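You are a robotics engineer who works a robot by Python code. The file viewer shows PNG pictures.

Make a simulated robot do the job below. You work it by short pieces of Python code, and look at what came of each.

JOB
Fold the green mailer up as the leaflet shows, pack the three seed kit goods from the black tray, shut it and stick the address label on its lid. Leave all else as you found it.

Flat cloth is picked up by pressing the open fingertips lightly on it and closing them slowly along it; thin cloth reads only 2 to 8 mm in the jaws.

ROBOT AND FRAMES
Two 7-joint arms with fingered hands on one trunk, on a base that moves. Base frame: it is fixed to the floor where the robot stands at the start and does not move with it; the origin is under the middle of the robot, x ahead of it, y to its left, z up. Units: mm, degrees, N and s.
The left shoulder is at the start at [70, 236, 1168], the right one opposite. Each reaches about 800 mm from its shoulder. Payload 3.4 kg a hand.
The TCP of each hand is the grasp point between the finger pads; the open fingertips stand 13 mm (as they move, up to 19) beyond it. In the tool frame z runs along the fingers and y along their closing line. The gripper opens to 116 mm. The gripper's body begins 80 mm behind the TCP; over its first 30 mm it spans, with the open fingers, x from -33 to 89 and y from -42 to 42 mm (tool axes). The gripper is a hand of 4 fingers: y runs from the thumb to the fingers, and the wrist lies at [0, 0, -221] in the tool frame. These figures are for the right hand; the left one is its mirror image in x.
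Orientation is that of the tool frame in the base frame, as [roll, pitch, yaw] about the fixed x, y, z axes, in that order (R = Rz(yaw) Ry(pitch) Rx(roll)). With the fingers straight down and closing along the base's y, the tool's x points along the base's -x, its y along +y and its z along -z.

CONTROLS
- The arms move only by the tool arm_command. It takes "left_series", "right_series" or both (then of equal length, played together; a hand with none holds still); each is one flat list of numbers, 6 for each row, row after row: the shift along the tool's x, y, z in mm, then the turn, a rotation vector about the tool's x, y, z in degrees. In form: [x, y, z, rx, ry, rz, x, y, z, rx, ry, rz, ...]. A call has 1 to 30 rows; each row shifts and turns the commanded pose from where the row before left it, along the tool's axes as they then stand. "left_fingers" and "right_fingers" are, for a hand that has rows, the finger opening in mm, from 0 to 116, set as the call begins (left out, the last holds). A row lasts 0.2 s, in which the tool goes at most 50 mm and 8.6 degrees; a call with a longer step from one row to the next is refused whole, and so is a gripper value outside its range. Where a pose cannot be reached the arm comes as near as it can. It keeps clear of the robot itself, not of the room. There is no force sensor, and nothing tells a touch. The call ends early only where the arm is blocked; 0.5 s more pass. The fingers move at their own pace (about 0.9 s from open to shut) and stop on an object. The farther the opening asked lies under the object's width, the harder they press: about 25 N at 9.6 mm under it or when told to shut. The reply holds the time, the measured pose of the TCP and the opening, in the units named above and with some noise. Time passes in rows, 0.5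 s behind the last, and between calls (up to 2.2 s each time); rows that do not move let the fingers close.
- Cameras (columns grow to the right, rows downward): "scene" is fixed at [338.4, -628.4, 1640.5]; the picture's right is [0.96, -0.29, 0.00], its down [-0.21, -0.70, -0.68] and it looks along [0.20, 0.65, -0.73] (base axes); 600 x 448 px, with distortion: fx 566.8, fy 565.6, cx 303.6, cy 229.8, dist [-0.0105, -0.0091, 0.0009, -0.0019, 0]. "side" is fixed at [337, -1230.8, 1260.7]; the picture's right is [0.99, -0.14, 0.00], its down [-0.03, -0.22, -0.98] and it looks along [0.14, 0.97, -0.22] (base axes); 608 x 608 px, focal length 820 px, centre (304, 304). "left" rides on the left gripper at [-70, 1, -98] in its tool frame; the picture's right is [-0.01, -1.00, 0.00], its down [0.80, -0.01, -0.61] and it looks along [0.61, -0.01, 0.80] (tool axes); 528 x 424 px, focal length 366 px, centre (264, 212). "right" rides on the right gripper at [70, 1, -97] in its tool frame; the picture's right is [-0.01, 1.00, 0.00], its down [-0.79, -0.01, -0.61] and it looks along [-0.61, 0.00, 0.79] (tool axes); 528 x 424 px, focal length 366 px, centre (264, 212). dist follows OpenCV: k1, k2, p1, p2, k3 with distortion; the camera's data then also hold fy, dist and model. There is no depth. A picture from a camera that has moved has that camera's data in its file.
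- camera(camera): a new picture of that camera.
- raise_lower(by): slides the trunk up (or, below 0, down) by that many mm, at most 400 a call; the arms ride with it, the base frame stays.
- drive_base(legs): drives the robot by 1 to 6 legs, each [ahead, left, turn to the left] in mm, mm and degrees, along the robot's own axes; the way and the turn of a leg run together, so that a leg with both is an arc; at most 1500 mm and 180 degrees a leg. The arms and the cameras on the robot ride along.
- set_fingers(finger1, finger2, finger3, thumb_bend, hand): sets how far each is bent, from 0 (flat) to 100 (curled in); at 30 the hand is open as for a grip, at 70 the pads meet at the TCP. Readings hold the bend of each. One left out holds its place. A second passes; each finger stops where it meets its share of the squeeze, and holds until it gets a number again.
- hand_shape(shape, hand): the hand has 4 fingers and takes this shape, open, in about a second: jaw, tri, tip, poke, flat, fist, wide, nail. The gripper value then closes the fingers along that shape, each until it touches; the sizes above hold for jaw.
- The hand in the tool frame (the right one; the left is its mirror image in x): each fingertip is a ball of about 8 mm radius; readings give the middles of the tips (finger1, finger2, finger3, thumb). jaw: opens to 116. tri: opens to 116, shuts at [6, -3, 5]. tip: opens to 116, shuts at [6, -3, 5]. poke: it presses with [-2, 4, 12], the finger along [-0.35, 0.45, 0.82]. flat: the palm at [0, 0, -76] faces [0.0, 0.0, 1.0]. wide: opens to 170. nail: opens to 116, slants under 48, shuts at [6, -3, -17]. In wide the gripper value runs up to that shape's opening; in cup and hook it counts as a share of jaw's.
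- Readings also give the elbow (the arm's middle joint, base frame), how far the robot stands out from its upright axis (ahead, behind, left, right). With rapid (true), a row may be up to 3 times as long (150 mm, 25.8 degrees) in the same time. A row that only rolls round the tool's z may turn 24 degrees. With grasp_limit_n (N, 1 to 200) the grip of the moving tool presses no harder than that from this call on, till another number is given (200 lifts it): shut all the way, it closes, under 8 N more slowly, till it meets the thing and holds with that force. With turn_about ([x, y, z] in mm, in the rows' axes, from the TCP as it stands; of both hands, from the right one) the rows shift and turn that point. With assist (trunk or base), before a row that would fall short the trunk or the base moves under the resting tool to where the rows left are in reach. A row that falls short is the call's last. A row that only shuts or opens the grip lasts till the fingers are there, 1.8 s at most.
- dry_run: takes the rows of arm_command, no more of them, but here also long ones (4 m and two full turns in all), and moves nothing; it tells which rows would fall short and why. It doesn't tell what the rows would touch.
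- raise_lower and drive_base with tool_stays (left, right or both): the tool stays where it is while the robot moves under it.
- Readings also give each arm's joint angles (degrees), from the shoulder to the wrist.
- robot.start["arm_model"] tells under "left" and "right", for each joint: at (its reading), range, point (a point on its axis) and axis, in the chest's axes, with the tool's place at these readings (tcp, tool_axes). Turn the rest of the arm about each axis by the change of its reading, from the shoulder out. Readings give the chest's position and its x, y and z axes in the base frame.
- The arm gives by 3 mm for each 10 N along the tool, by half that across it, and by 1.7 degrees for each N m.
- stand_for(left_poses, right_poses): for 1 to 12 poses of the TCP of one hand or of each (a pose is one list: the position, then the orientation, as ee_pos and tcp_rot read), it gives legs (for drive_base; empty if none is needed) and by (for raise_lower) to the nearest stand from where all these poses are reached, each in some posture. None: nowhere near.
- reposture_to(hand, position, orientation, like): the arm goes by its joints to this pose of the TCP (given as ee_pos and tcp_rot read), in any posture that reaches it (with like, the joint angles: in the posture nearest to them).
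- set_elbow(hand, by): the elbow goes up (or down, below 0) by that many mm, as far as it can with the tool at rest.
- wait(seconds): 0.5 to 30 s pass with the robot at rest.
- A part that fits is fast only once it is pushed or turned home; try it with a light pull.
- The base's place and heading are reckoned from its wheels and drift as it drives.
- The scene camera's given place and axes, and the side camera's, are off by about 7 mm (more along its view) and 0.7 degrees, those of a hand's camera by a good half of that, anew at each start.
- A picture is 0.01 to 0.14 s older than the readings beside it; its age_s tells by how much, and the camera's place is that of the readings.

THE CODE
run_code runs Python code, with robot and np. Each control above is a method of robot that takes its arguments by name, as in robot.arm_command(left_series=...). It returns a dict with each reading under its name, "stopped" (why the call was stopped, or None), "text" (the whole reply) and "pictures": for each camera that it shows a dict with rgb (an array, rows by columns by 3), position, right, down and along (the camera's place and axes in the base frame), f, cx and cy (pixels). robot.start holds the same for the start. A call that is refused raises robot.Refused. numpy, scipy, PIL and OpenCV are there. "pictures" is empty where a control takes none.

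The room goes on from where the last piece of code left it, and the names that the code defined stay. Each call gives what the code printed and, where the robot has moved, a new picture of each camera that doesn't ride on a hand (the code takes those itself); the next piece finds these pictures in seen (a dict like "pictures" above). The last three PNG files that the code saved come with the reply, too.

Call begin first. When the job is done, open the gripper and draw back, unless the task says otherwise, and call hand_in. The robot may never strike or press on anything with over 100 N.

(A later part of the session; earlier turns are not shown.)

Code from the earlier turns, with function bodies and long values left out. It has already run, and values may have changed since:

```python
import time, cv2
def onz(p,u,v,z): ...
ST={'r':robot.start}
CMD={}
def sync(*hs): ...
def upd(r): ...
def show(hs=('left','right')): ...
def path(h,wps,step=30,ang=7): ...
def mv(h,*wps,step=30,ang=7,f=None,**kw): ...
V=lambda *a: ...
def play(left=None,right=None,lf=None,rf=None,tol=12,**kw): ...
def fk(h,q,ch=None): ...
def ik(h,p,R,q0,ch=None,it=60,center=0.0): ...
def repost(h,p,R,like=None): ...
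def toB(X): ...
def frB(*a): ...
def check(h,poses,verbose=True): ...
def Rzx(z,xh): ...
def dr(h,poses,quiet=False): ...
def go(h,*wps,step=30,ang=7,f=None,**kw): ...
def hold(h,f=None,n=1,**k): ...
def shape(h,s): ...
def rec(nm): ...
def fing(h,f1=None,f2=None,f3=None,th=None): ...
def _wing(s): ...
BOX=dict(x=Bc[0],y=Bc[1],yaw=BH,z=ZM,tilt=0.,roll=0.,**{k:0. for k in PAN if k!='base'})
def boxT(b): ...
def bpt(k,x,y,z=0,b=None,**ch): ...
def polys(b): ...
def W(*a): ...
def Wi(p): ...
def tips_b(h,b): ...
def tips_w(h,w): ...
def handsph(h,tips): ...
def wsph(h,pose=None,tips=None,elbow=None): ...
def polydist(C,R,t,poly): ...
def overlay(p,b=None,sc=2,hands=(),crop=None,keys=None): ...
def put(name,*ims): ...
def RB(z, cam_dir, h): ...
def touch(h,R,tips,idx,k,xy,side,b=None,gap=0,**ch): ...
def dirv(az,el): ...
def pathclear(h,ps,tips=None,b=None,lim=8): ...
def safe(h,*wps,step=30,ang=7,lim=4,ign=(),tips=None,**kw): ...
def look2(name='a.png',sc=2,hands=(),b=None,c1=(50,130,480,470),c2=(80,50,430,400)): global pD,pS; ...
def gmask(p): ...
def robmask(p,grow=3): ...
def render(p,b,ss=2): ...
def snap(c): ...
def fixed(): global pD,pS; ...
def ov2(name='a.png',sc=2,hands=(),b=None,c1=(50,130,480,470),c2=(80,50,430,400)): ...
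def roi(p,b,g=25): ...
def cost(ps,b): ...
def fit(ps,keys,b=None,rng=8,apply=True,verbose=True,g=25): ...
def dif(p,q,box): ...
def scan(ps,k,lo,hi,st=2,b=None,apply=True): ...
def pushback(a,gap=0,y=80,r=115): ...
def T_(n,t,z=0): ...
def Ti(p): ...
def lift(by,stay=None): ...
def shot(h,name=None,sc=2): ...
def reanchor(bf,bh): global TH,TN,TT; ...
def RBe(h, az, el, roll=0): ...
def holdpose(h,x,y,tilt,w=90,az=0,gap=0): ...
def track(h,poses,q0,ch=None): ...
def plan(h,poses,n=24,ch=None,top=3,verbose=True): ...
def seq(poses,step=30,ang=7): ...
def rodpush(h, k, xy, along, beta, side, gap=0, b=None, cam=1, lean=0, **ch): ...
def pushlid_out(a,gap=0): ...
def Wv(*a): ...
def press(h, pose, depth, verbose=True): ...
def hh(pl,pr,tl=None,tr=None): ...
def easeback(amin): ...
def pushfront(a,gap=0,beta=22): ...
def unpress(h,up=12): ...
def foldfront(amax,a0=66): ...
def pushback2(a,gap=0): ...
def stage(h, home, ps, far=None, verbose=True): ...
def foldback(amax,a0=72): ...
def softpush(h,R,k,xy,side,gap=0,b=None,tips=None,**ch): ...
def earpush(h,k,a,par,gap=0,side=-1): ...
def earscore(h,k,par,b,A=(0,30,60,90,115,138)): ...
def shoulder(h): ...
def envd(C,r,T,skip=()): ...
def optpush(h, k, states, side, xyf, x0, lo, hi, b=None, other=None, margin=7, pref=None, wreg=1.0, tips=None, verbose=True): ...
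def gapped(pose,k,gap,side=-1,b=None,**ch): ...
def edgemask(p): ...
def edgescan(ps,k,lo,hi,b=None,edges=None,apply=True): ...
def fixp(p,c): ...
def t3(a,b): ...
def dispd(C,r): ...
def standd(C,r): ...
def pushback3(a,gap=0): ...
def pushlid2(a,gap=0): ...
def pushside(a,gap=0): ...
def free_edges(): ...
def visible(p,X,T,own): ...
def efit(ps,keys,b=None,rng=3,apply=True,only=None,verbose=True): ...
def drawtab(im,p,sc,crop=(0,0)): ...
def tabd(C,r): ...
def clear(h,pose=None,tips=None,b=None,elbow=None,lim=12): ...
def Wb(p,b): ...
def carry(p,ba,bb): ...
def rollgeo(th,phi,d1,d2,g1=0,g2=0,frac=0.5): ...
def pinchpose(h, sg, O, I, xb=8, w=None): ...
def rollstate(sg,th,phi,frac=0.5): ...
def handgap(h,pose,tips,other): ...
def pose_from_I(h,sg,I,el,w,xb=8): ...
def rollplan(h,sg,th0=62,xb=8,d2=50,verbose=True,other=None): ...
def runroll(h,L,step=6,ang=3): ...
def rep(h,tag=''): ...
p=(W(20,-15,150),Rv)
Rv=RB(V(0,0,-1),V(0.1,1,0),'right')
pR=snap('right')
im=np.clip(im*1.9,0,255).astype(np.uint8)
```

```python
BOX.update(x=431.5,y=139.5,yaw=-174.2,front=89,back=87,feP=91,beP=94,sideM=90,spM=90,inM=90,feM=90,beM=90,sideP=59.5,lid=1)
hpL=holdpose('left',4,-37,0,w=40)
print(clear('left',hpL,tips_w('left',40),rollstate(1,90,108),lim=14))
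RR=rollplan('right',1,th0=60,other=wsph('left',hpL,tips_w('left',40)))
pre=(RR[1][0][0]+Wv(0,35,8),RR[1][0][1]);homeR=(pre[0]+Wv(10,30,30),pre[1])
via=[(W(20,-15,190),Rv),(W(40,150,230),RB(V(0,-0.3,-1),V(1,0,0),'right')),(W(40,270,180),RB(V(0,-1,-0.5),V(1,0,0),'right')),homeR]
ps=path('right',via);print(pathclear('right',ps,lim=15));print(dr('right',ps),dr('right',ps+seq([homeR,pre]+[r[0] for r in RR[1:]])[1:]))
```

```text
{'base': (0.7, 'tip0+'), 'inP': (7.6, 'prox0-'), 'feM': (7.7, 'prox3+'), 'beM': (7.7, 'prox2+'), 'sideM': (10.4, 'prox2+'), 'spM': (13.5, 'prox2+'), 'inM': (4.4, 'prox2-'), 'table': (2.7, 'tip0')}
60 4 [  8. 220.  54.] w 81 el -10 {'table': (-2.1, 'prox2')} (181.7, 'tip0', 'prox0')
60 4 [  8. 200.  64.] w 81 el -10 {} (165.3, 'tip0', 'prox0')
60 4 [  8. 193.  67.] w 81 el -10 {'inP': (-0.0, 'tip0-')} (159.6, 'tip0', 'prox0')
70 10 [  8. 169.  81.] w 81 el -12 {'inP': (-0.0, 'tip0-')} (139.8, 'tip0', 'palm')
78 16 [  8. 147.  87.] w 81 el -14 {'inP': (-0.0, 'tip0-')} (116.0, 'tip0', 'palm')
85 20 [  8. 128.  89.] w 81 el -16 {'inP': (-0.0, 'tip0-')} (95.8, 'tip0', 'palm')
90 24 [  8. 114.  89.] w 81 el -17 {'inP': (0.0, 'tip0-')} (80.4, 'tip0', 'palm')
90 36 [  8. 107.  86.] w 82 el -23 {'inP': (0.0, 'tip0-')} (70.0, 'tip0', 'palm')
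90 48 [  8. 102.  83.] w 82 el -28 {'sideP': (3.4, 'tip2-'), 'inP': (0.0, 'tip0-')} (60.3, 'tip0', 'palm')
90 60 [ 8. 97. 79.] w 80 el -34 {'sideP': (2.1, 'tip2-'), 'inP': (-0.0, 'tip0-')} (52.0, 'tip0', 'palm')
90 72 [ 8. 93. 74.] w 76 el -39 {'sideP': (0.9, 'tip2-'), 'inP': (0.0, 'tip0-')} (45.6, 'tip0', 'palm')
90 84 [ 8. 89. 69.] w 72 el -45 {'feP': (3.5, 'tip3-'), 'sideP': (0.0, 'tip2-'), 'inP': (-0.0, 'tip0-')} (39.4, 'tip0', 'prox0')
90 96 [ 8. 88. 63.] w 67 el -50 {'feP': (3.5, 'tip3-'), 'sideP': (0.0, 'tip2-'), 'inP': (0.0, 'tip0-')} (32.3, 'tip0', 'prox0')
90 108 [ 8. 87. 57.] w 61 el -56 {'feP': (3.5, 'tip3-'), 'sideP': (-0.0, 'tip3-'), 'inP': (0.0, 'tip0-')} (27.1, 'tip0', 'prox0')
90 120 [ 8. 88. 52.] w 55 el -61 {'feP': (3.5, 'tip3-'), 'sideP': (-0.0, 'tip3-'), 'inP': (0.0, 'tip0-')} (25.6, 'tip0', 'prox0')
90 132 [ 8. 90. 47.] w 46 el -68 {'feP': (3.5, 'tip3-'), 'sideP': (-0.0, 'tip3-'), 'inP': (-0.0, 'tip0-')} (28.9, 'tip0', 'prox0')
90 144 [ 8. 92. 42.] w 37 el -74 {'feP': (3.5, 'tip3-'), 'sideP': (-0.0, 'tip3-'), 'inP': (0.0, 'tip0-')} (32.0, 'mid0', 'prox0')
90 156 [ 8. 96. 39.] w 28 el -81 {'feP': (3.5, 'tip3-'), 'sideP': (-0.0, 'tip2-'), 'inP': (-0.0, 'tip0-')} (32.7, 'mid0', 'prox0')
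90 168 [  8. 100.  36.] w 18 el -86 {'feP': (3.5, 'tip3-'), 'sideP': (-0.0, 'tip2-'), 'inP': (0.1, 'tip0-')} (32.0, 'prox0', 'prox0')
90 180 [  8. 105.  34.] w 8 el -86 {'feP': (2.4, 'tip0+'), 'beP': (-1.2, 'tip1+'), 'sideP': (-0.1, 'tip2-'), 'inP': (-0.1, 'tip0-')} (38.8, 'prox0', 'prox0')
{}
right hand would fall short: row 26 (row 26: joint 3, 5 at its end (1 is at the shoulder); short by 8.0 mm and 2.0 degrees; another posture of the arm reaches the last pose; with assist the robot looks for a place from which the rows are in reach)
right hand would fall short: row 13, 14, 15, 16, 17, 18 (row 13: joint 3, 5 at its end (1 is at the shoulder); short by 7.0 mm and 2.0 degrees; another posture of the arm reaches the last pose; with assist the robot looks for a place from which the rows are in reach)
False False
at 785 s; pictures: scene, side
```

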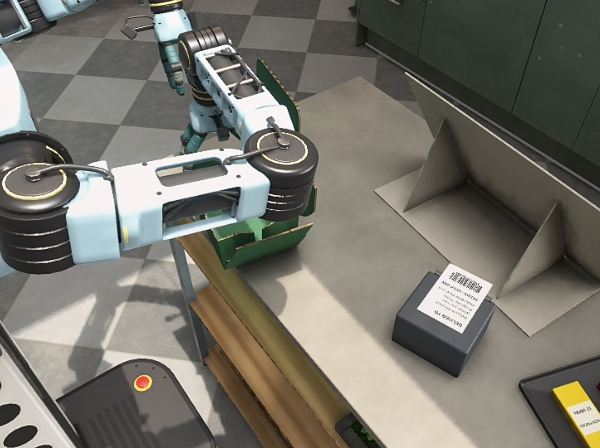

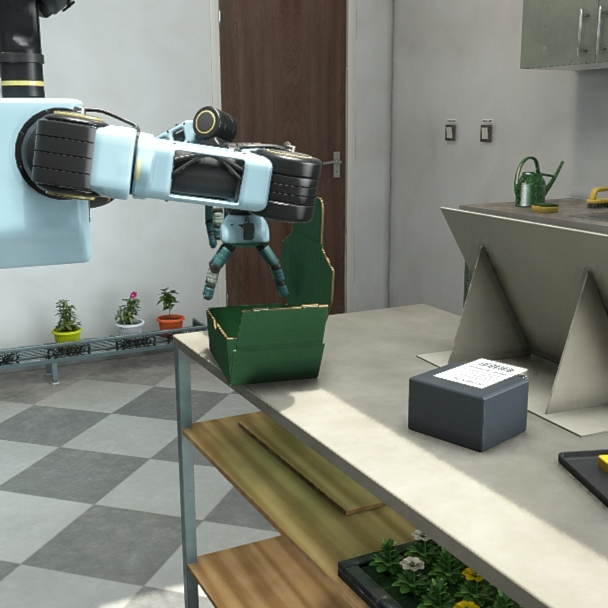

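```python
show(['right'])
full=seq([homeR,pre]+[r[0] for r in RR[1:]],step=25,ang=8)
o=plan('right',full,top=4)
```

```text
right pos [415.1 185.8 971.9] rot [179.8  -0.1 -89.5] err [-0.2  3.1 10.9] ang 0.3 w 115.9 J [ 80.  16. -85. 100.  81. -94. -80.] elb [ 440. -118. 1178.]
right cur 20 25 [-28.  40.  25. 100. 126. -89. -94.] [ 50.  48. -69. 121.  63. -90. -11.] [321. 461. 180.] [ 93. 414. 247.]
right     0 8 [  3.  95. -52. 100.   6.  68.  41.] [  35.   43.  -53.  121. -125.   99.  164.] [215. 529. 370.] [118. 401. 202.]
right     0 10 [-41.  61.  19. 100. -33.  75.  72.] [  31.   40.  -49.  121. -128.  102.  161.] [300. 515. 257.] [127. 394. 188.]
right     -2 6 [ 22.  94. -70. 100.   4.  68.  43.] [  40.   45.  -58.  121. -122.   96.  166.] [220. 530. 365.] [109. 406. 217.]
at 785 s; pictures: none, as the robot has not moved
```

```python
sync('right')
safe('right',*via[:2],(W(50,290,220),via[2][1]),lim=12);show(['right'])
r=upd(robot.set_elbow(hand='right',by=-160));show(['right'])
ps=path('right',[homeR]);print(pathclear('right',ps,lim=15));print(dr('right',ps),dr('right',ps+seq([homeR,pre]+[r[0] for r in RR[1:]])[1:]))
```

```text
right pos [ 407.9 -152.9 1069.8] rot [ 116.2    0.2 -174. ] err [-3.2  1.2 -1.2] ang 0.5 w 115.9 J [ 78. 120. -92. 122. 155. -71. -97.] elb [ 141. -424. 1244.]
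right pos [ 407.9 -152.8 1069.9] rot [ 116.2    0.1 -174. ] err [-3.2  1.3 -1.1] ang 0.4 w 115.9 J [ 138.  134. -125.  122.  128.  -92.  -71.] elb [ 138. -388. 1084.]
{}
right hand would fall short: row 5 (row 5: joint 3, 5 at its end (1 is at the shoulder); short by 17.0 mm and 2.0 degrees; another posture of the arm reaches the last pose; with assist the robot looks for a place from which the rows are in reach)
right hand would fall short: row 5, 6, 7, 8, 9 (row 5: joint 3, 5 at its end (1 is at the shoulder); short by 17.0 mm and 2.0 degrees; another posture of the arm reaches the last pose; with assist the robot looks for a place from which the rows are in reach)
False False
at 792 s; pictures: scene, side
```

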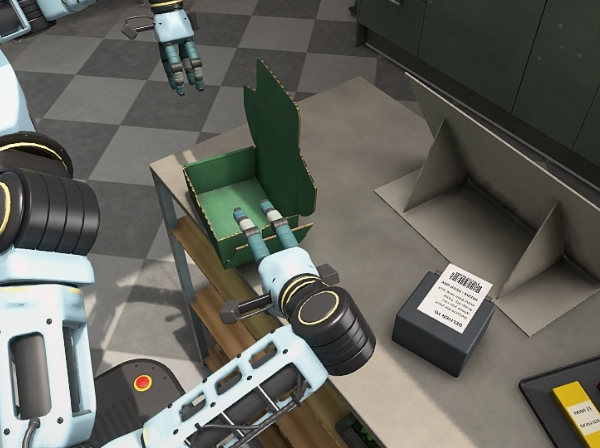

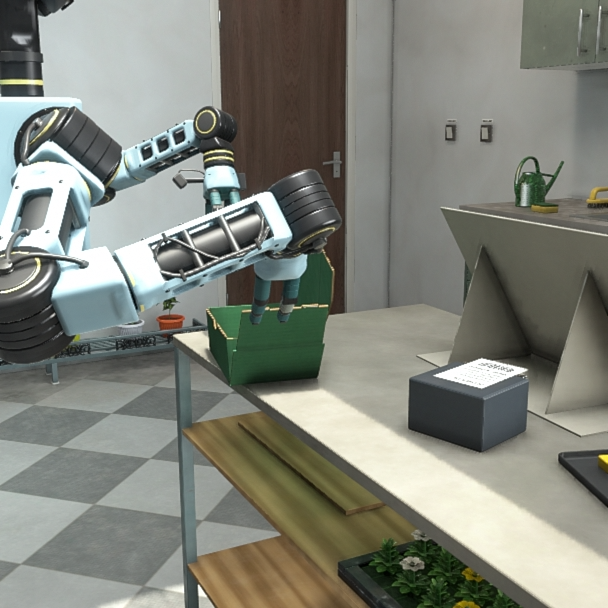

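```python
far=(W(60,340,260),via[2][1])
safe('right',far,lim=20)
qa=np.array(ST['r']['right_joint angles'])
qb,e,pts=ik('right',*far,V(-10,50,10,110,120,-89,-80),None,80,0.05);print(qa,qb.round(),e)
for f in np.linspace(0,1,6):
    o=fk('right',qa+(qb-qa)*f);print(Wi(o[0]).round())
```

```text
[ 135.   130.8 -113.9  115.8  135.1 -100.8  -70.4] [ -35.   47.   63.  116.  131. -105.  -65.] 1.7205415510954642e-13
[ 63. 340. 260.]
[ 55. 360. 299.]
[ 34. 299. 314.]
[ 34. 238. 308.]
[ 36. 247. 295.]
[ 60. 340. 260.]
at 793 s; pictures: scene, side
```

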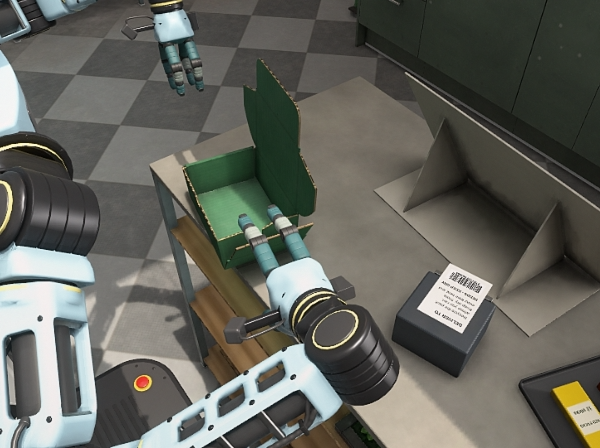

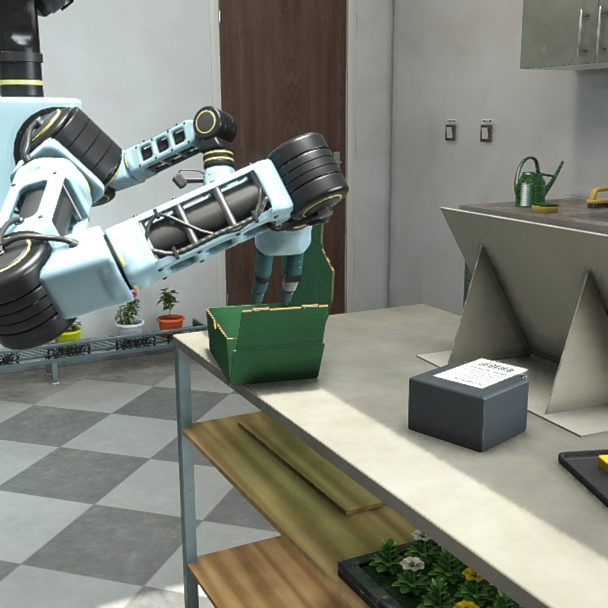

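```python
repost('right',*far,like=qb);show(['right'])
ps=path('right',[homeR]);print(pathclear('right',ps,lim=15));print(dr('right',ps),dr('right',ps+seq([homeR,pre]+[r[0] for r in RR[1:]])[1:]))
hold('left',40,2)
psl=path('left',[(W(8,-40,170),hpL[1]),(hpL[0]+V(0,0,6),hpL[1])],step=15);print(pathclear('left',psl,lim=6),dr('left',psl))
```

```text
right pos [ 405.5 -204.6 1111.6] rot [ 116.3   -0.1 -174.1] err [0. 0. 0.] ang 0.0 w 115.9 J [ -46.   50.   67.  116.  136. -100.  -71.] elb [ 139. -399. 1105.]
{}
True True
{'spM': (3.1, 'prox3+', 19), 'inM': (3.0, 'prox3-', 19)} True
at 799 s; pictures: scene, side
```

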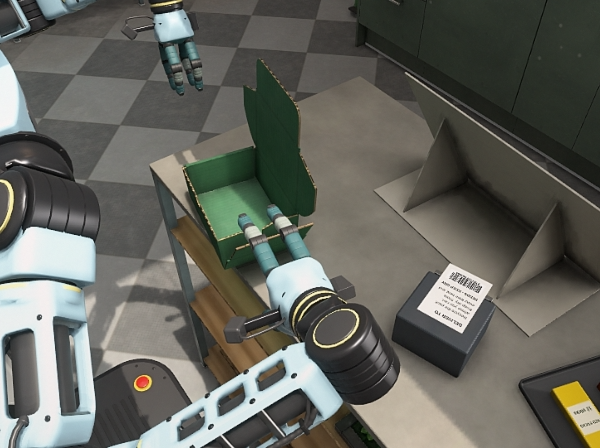

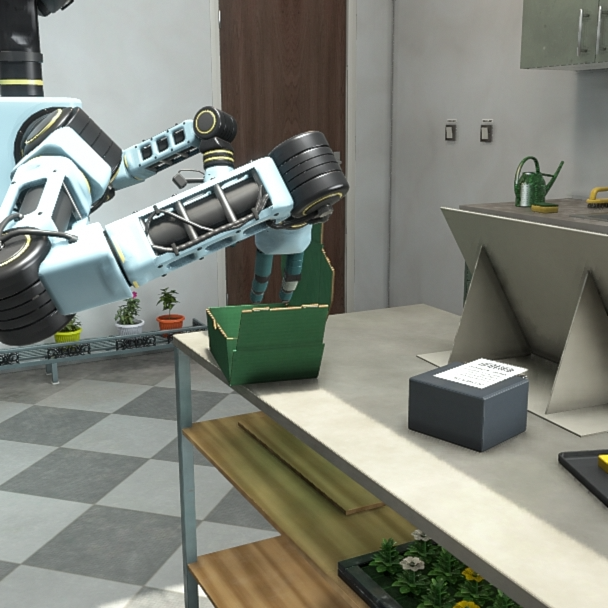

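```python
fixed();fit([pD,pS],['x','y','yaw','sideP','inP'],rng=2,apply=False)
hpL=holdpose('left',4,-35,0,w=40)
safe('left',(W(8,-34,170),hpL[1]),lim=10)
pL=snap('left');efit([pL],['x','y','yaw','front','feP','beP'],apply=False)
a=overlay(pL,None,1.5)
safe('left',(hpL[0]+V(0,0,6),hpL[1]),lim=3,step=15);press('left',hpL,13)
hold('right',81,2);runroll.w['right']=81
safe('right',homeR,lim=12);safe('right',pre,lim=6,step=12)
show(['left','right']);print(clear('right',elbow=ST['r']['right_elbow'],lim=40))
pR=snap('right');put('a.png',a,overlay(pR,None,1.5))
```

```text
{'x': 435.9, 'y': 138.1, 'yaw': -174.4, 'sideP': 59.1, 'inP': -0.1} 1353
{'x': 432.0, 'y': 140.9, 'yaw': -173.8, 'front': 90.4, 'feP': 95.9, 'beP': 94.8} 16.6 180
left press err [ 1.  -0.5 12.7] tips [[28.0, 4.0], [28.0, 5.0], [-28.0, 5.0], [-28.0, 4.0]]
left pos [423.9 172.8 866.3] rot [179.7  -0.1   5.7] err [-0.1 -1.1 13.6] ang 0.3 w 40.7 J [ 67.  18. -89.  95.  68. -86. -24.] elb [ 249.  423. 1118.]
right pos [448.3 -96.7 921.7] rot [ 100.2    0.1 -174.2] err [ 1.  -1.2 -1. ] ang 0.2 w 80.5 J [ -25.   45.   13.   97.  128.  -81. -100.] elb [ 178. -356. 1036.]
{'inP': (30.9, 'tip0-'), 'table': (13.9, 'prox2')}
at 811 s; pictures: scene, side, a.png
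```

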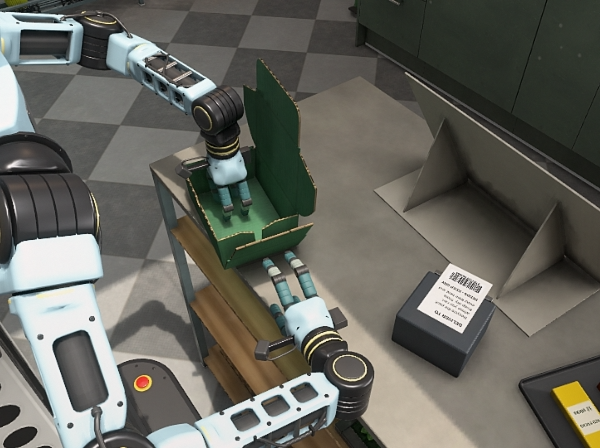

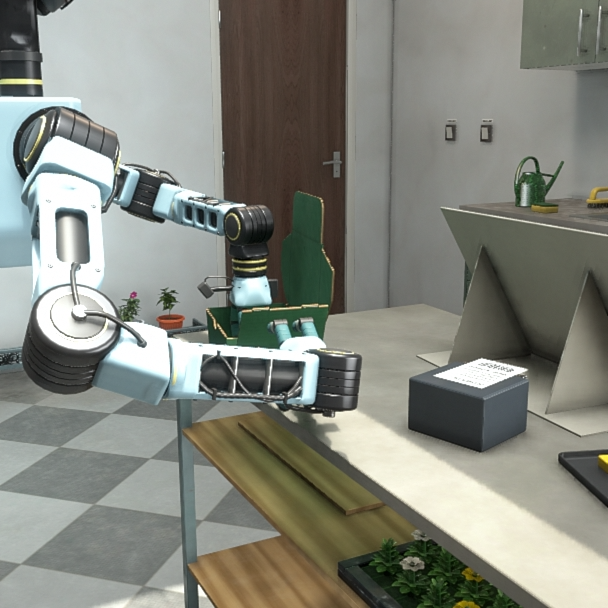

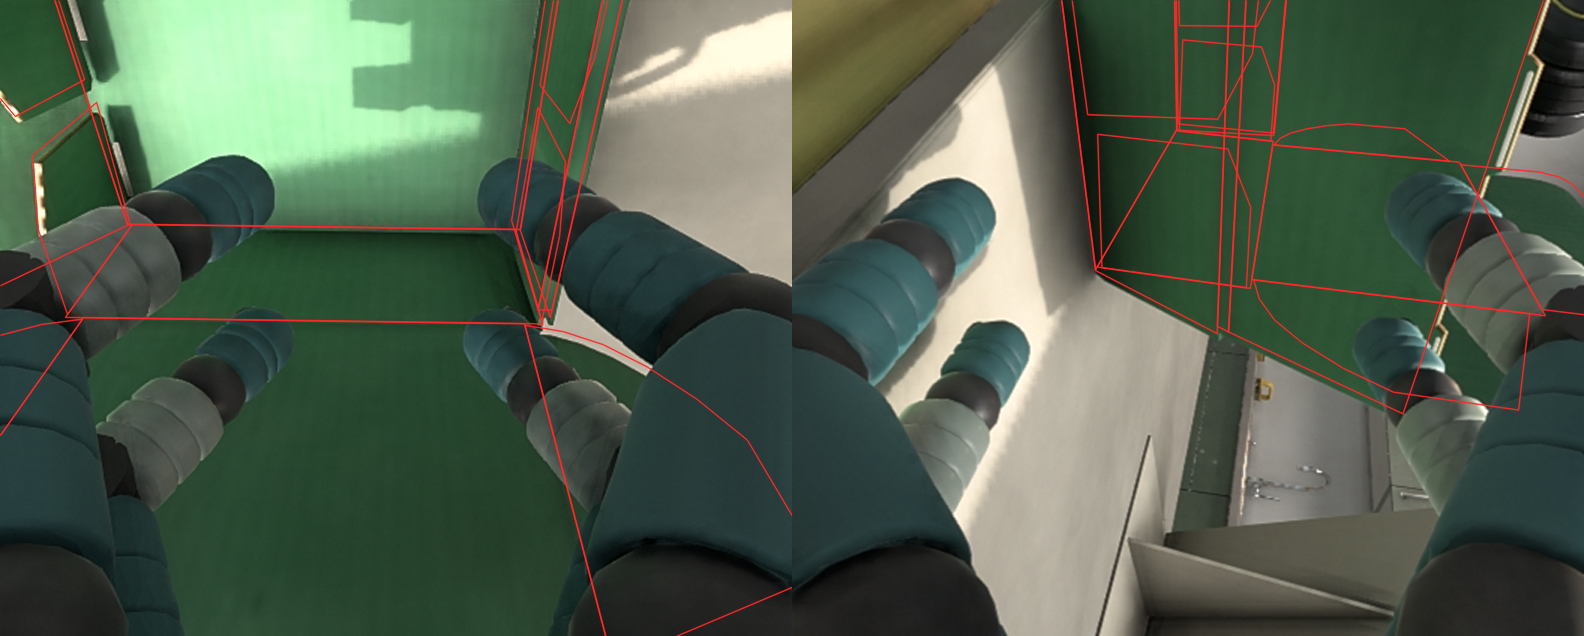

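```python
RR2=[((p[0]+V(0,0,-1),p[1]),w-(2 if phi>80 else 0),th,phi,el) for p,w,th,phi,el in RR]
runroll('right',RR2[1:14])
BOX.update(rollstate(1,90,108))
fixed(); ov2(hands=('right',))
pL=snap('left');pR=snap('right');put('b.png',overlay(pL,None,1.5,keys=['sideP','spP','inP','base']),overlay(pR,None,1.5,keys=['sideP','spP','inP','base']))
rep('right');rep('left')
```

```text
phi 60 w cmd 81 w 80.6 err [-1.8  2.5 -1.2]
phi 72 w cmd 76.4 w 77.5 err [-1.6  1.6 -1.2]
phi 84 w cmd 70.2 w 70.4 err [-0.3  2.1 -1.6]
phi 96 w cmd 65.3 w 57.6 err [-2.7  3.7 -1.3]
phi 108 w cmd 59.5 w 60.3 err [-1.1  0.9  0.3]
 w 60.3 pos [ 6.9 88.4 56.7] err [-1.1  0.9  0.3] tips y [54.0, 55.1, 117.6, 117.6] z [74.3, 74.5, 31.1, 30.3]
 w 40.5 pos [  6.3 -34.   14.9] err [ 2.3  1.  13.2] tips y [-5.2, -6.1, -61.4, -62.2] z [11.3, 11.2, 10.3, 11.1]
at 823 s; pictures: scene, side, a.png, b.png
```

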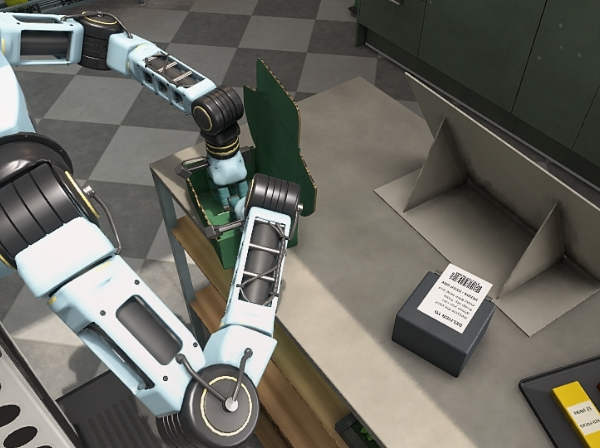

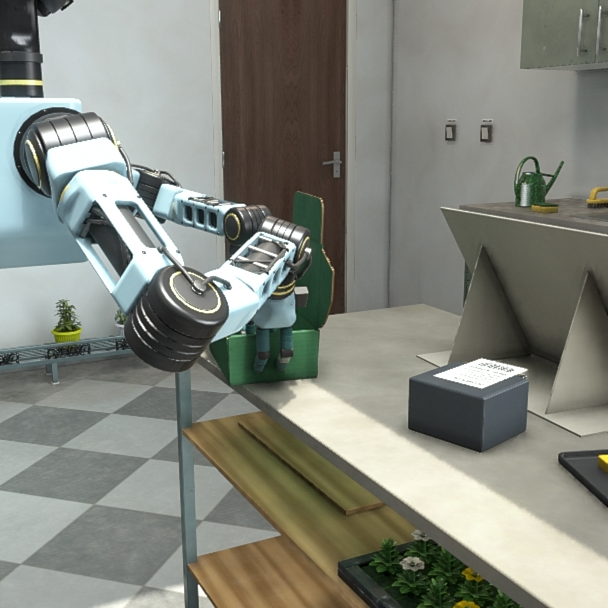

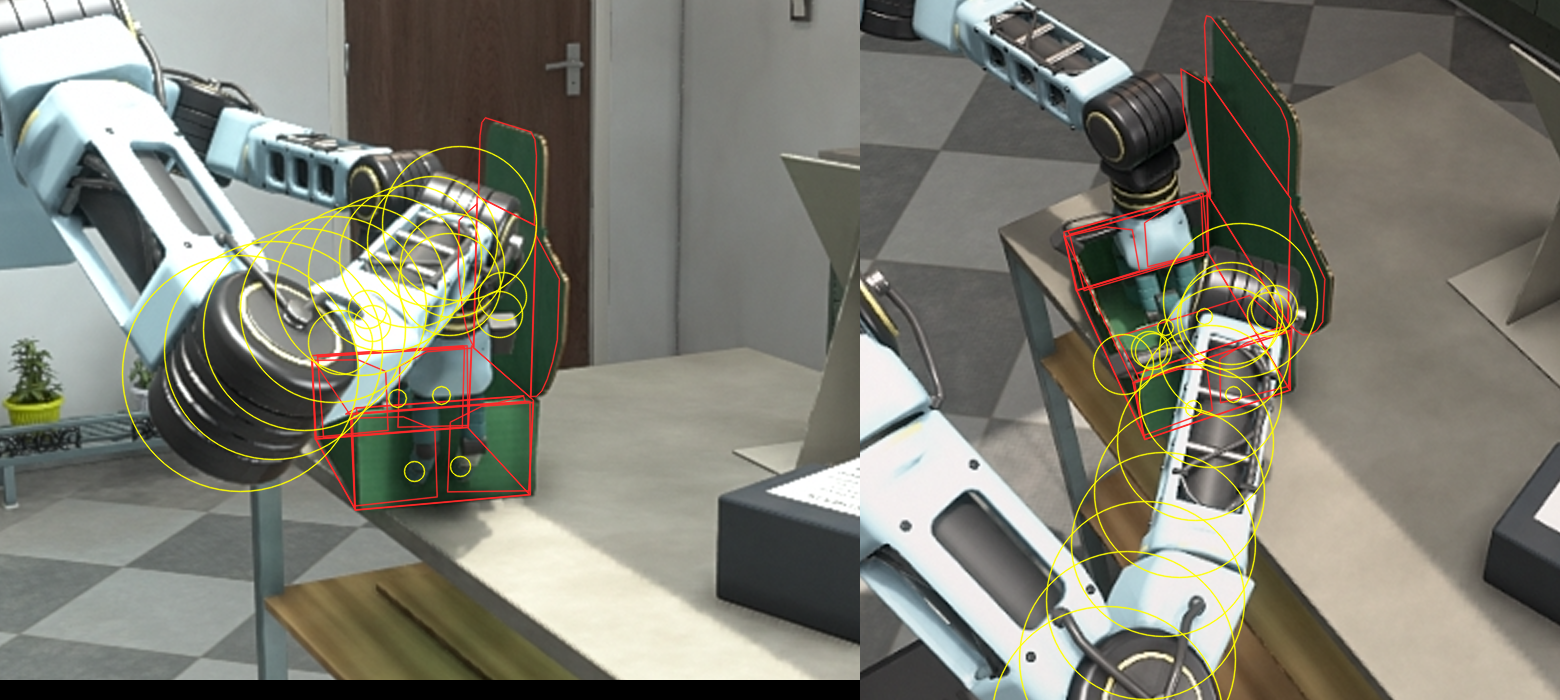

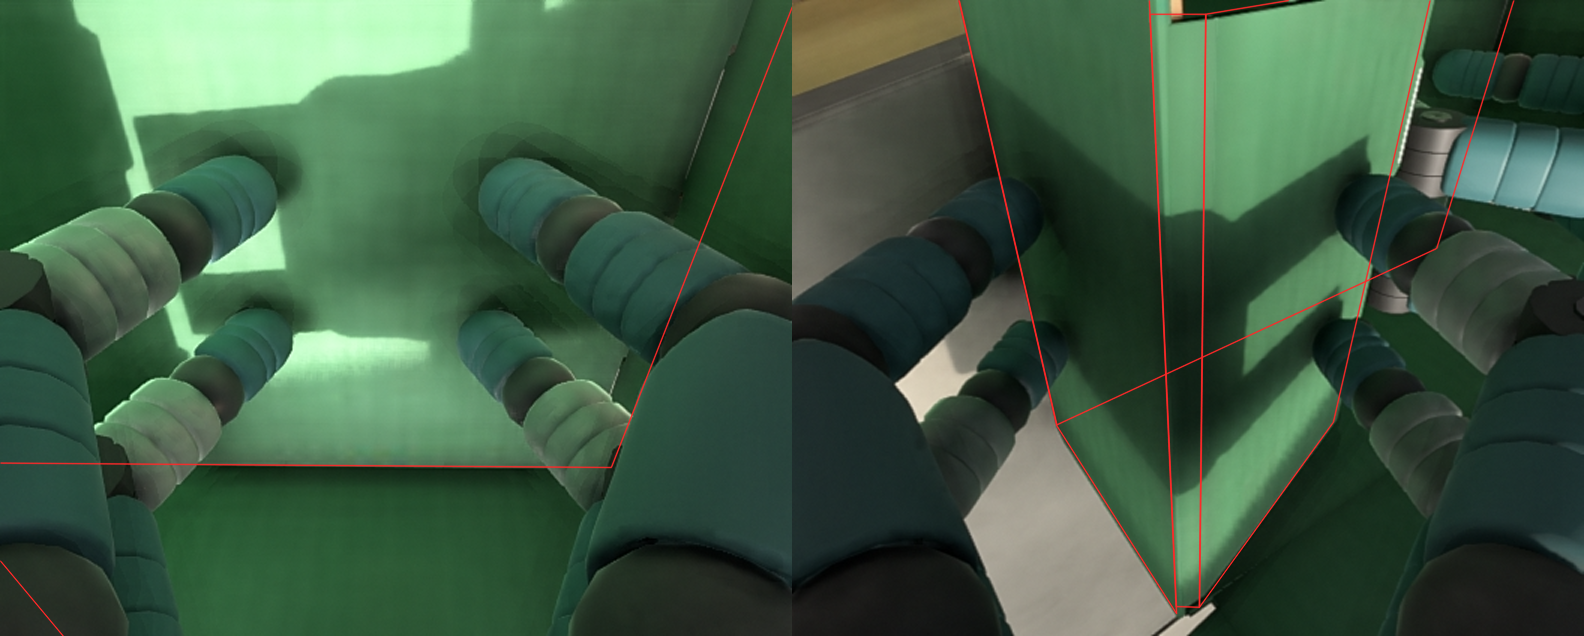

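```python
runroll('right',RR2[14:18]);rep('right','156')
Rr=RR2[-1][0][1]
mv('right',(W(8,94,24),Rr),step=4,ang=2,f=31);rep('right','low')
ps=seq([CMD['right'],(W(8,99,25),Rr),(W(8,103,28),Rr)],step=1.5)[1:]
play(right=ps,rf=0);hold('right',None,2);rep('right','shut')
pR=snap('right');put('a.png',overlay(pR,False,1.5))
```

```text
phi 120 w cmd 52.6 w 48.3 err [-0.7  2.5 -1.5]
phi 132 w cmd 44.3 w 43.5 err [-1.8  2.3 -0.4]
phi 144 w cmd 35.4 w 34.0 err [-0.4  2.1 -1.6]
phi 156 w cmd 26.0 w 30.1 err [-1.6  1.  -0.7]
156 w 30.1 pos [ 6.4 96.8 37.1] err [-1.6  1.  -0.7] tips y [82.7, 81.5, 115.1, 115.5] z [37.5, 39.2, 31.1, 32.2]
low w 32.5 pos [ 7.3 94.5 24.4] err [-0.7  0.5  0.4] tips y [75.2, 75.4, 115.5, 116.2] z [22.3, 23.7, 19.6, 19.6]
shut w 19.3 pos [  8.1 102.6  24.8] err [ 0.1 -0.4 -3.2] tips y [94.0, 95.0, 113.8, 114.4] z [24.5, 25.2, 22.0, 23.6]
at 832 s; pictures: scene, side, a.png
```

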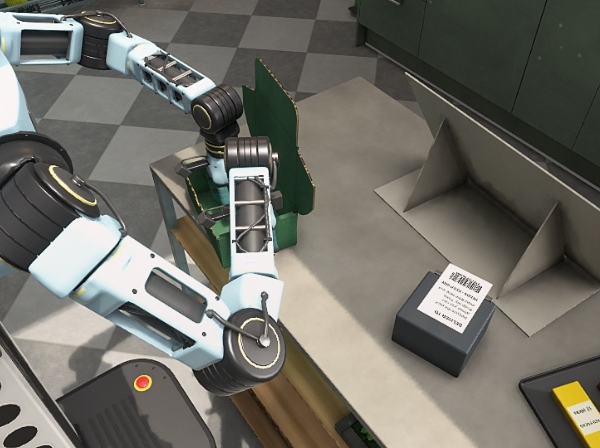

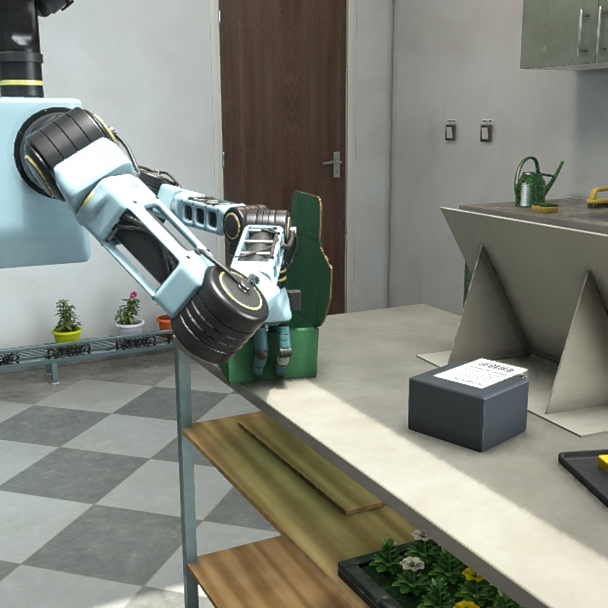

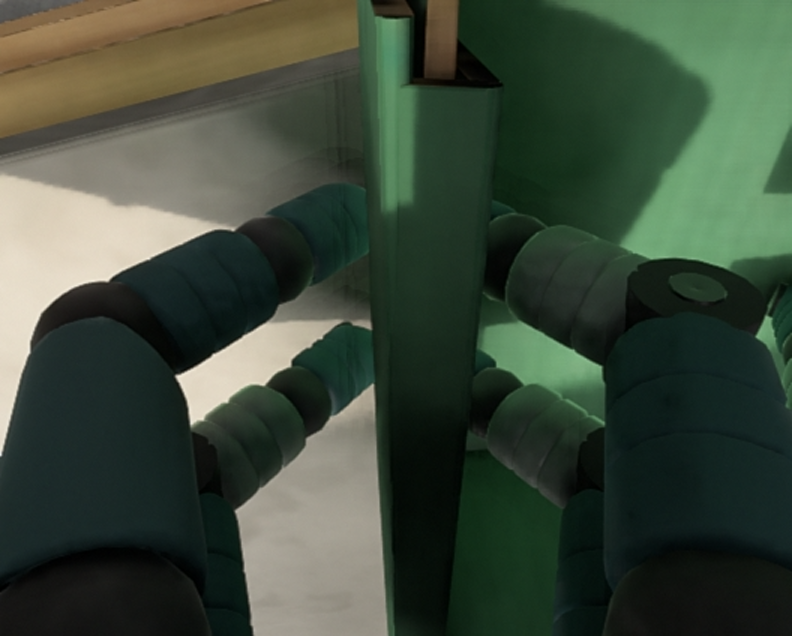

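```python
mv('right',(W(8,103,24),Rr),step=2,f=24);hold('right',None,1)
mv('right',(W(8,103,17),Rr),step=3);hold('right',0,3);rep('right','repinch')
hold('right',46,3);mv('right',(W(8,103,115),Rr),step=12)
BOX.update(sideP=90,spP=90,inP=90,feP=90,beP=90)
pL=snap('left');pR=snap('right');fixed()
put('a.png',overlay(pL,None,1.5,keys=['base']),overlay(pR,None,1.5,keys=['base','spP']))
```

```text
repinch w 15.6 pos [  6.6 104.8  13.6] err [-1.4  1.8 -3.4] tips y [95.5, 95.4, 113.9, 115.3] z [12.0, 13.0, 8.8, 12.1]
at 842 s; pictures: scene, side, a.png
```

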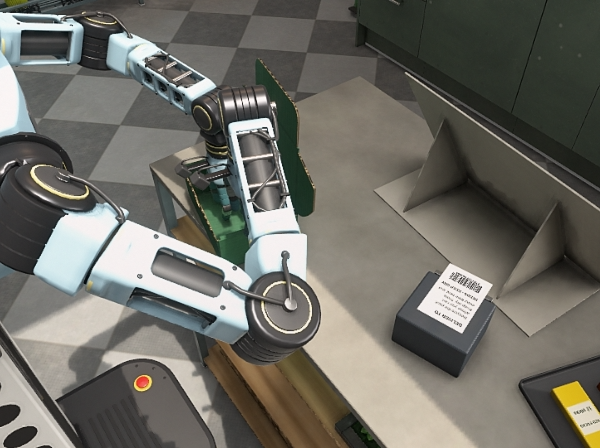

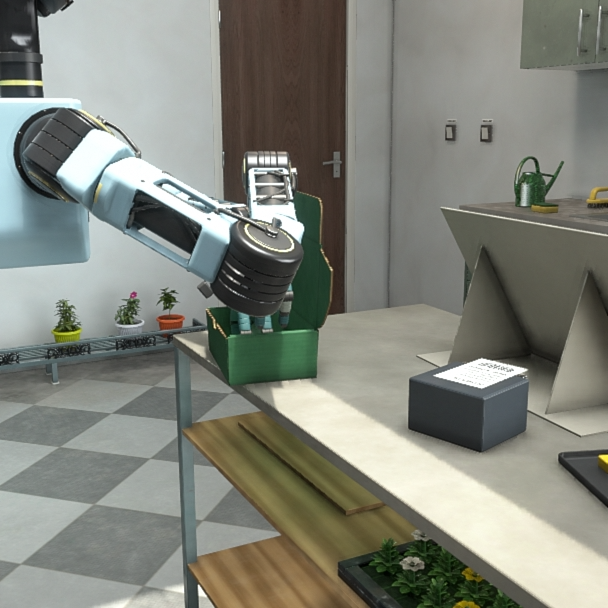

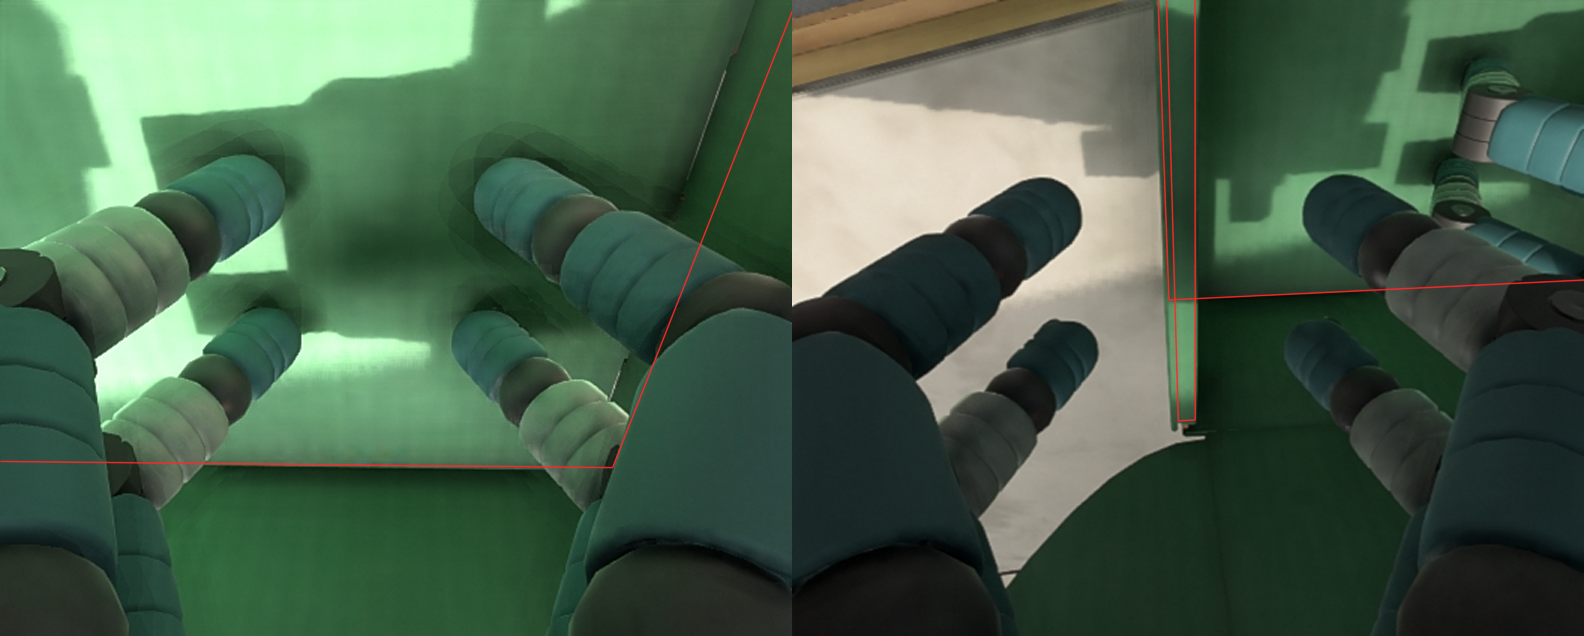

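```python
Rw=RBe('right',-90,-28,-90)
safe('right',(W(20,170,170),RB(V(0,-0.5,-1),V(1,0,0),'right')),(W(-20,260,150),Rw),lim=8)
hold('right',0,3)
fixed();fit([pD,pS],['back','lid'],rng=2,apply=False);b1=fit([pD,pS],['x','y','yaw','back','lid'],rng=2,apply=False)
pR=snap('right');put('b.png',overlay(pR,None,1.5));ov2(b=b1)
hold_s=wsph('left',elbow=ST['r']['left_elbow'])
```

```text
{'back': 84.5, 'lid': 3.6} 835
{'x': 434.3, 'y': 139.2, 'yaw': -174.2, 'back': 87.2, 'lid': 0.6} 604
at 847 s; pictures: scene, side, b.png, a.png
```

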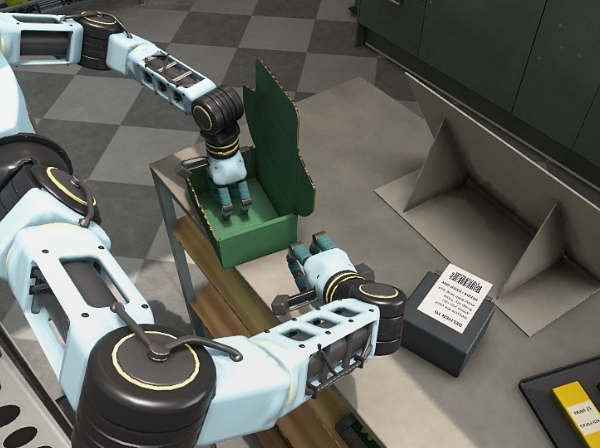

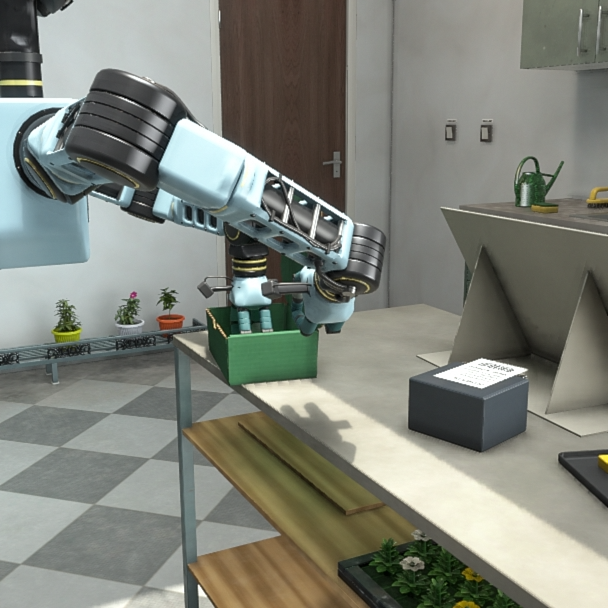

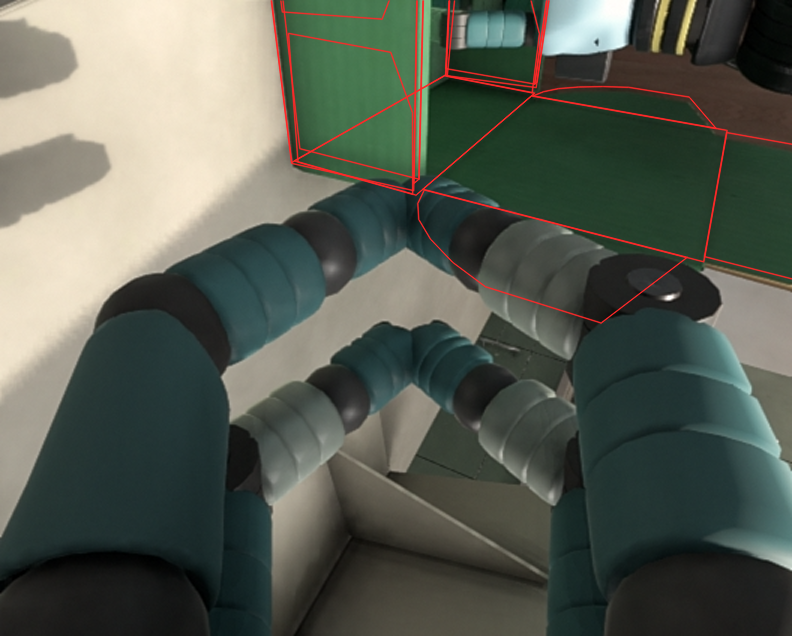

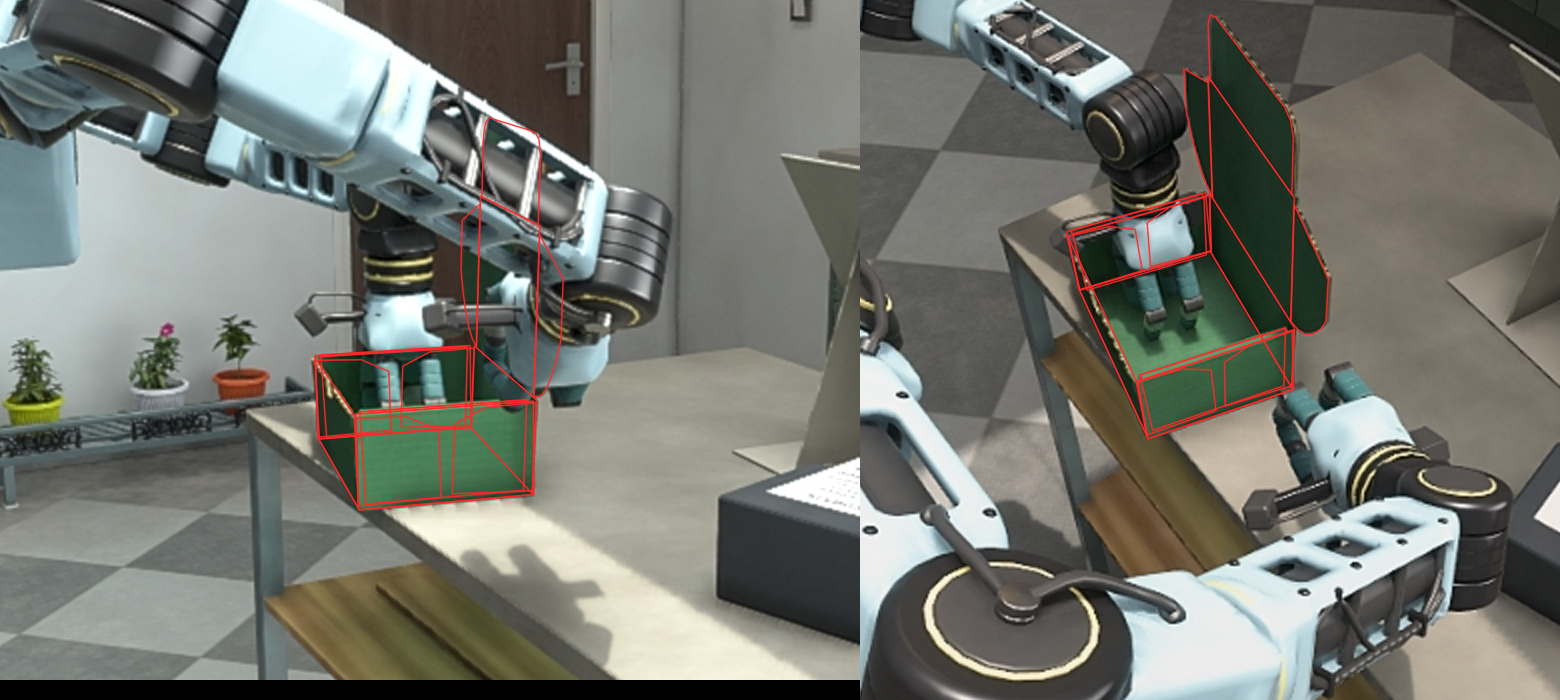

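```python
BOX.update(x=432.5,y=139.5,back=87.3,lid=0.6)
def wingplan(h,sg,phis,other,x0=None,**kw):
    k='wingP' if sg>0 else 'wingM';l0=BOX['lid']
    states=[{k:p,'lid':l0+float(np.interp(p,[0,25,55,90,140],[0,4,4,0,-5]))} for p in phis]
    x0=x0 or [-sg*85,-25,-sg*90,48,43]
    lo=np.array([min(-sg*60,-sg*150),-55,-sg*90-25,44,38]);hi=np.array([max(-sg*60,-sg*150),-10,-sg*90+25,62,46])
    return optpush(h,k,states,-1,lambda u,v:(-150-u,sg*(97+v)),x0,lo,hi,other=other,**kw)
phis=[0,12,24,36,48,60,72,84,96,108,118,128,135,142]
WP,inf=wingplan('right',1,phis,hold_s)
for p,ph in zip(WP,phis): print(ph,Wi(p[0]).round(),end=' | ')
g0=gapped(WP[0],'wingP',18);g1=(g0[0]+Wv(0,70,15),g0[1])
ps=path('right',[g1,g0]);print(pathclear('right',ps,lim=8));print(dr('right',ps+seq([g0]+WP)[1:]));show(['right'])
```

```text
[0, 0.6] [-82.0, -24.0, -84.0, 48.0, 43.0] ((32.6, 'lid'), 0.3)
[24, 4.4399999999999995] [-82.0, -24.0, -85.0, 48.0, 43.0] ((33.0, 'lid'), 1.8)
[48, 4.6] [-83.0, -24.0, -86.0, 48.0, 43.0] ((24.5, 'lid'), 2.5)
[72, 2.657142857142857] [-83.0, -25.0, -87.0, 48.0, 43.0] ((10.8, 'lid'), 2.7)
[96, -1.1102230246251565e-16] [-83.0, -25.0, -87.0, 48.0, 43.0] ((30.5, 'lid'), 2.7)
[118, -2.2] [-83.0, -25.0, -87.0, 48.0, 43.0] ((29.2, 'sideP'), 2.3)
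[135, -3.9] [-83.0, -25.0, -87.0, 48.0, 43.0] ((24.4, 'lid'), 1.9)
0 [-105.  142.  126.] | 12 [-95. 143. 126.] | 24 [-84. 142. 125.] | 36 [-76. 140. 125.] | 48 [-68. 136. 124.] | 60 [-61. 130. 124.] | 72 [-53. 124. 125.] | 84 [-36. 116. 126.] | 96 [-20. 110. 128.] | 108 [-17. 100. 129.] | 118 [-18.  92. 130.] | 128 [-22.  85. 131.] | 135 [-25.  80. 131.] | 142 [-29.  75. 131.] | {}
True
right pos [ 478.7 -117.9 1001.2] rot [ 118.3    0.2 -174.3] err [ 1.  -0.8  0.2] ang 0.4 w 0.0 J [  32.  102.  -60.  110.  163.  -58. -108.] elb [ 249. -414. 1253.]
at 847 s; pictures: scene, side
```

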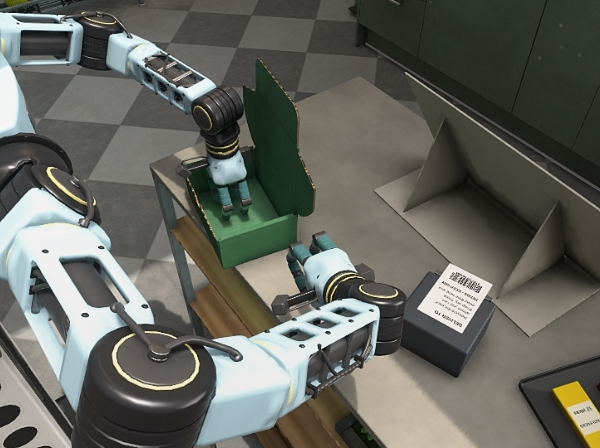

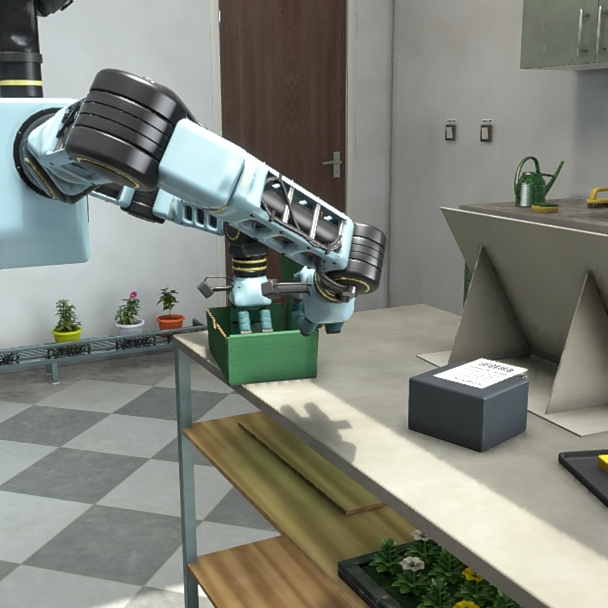

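```python
safe('right',g1,g0,lim=8,step=20)
ps=seq([g0]+WP[:5],step=6,ang=4)[1:];play(right=ps);rep('right')
fixed();b1=fit([pD,pS],['lid','wingP'],b=dict(BOX,wingP=48,lid=4),apply=False);a=overlay(pS,b1,2.5,hands=('right',),crop=(150,40,400,300))
ps=seq(WP[4:9],step=6,ang=4)[1:];play(right=ps);rep('right')
fixed();b1=fit([pD,pS],['lid','wingP'],b=dict(BOX,wingP=96,lid=0),apply=False);pR=snap('right')
put('a.png',a,overlay(pS,b1,2.5,hands=('right',),crop=(150,40,400,300)));put('b.png',overlay(pR,b1,1.5))
```

```text
w 0.0 pos [-69.4 139.7 124.8] err [-1.9  3.9  0.6] tips y [135.9, 131.7, 137.0, 141.1] z [128.2, 129.0, 120.5, 120.3]
{'lid': 14.8, 'wingP': 47.9} 705
 w 0.0 pos [-21.  112.9 124.3] err [-1.   3.2 -3.6] tips y [108.8, 107.0, 110.4, 113.3] z [127.3, 128.6, 120.5, 120.3]
{'lid': 13.1, 'wingP': 93.8} 662
at 855 s; pictures: scene, side, a.png, b.png
```

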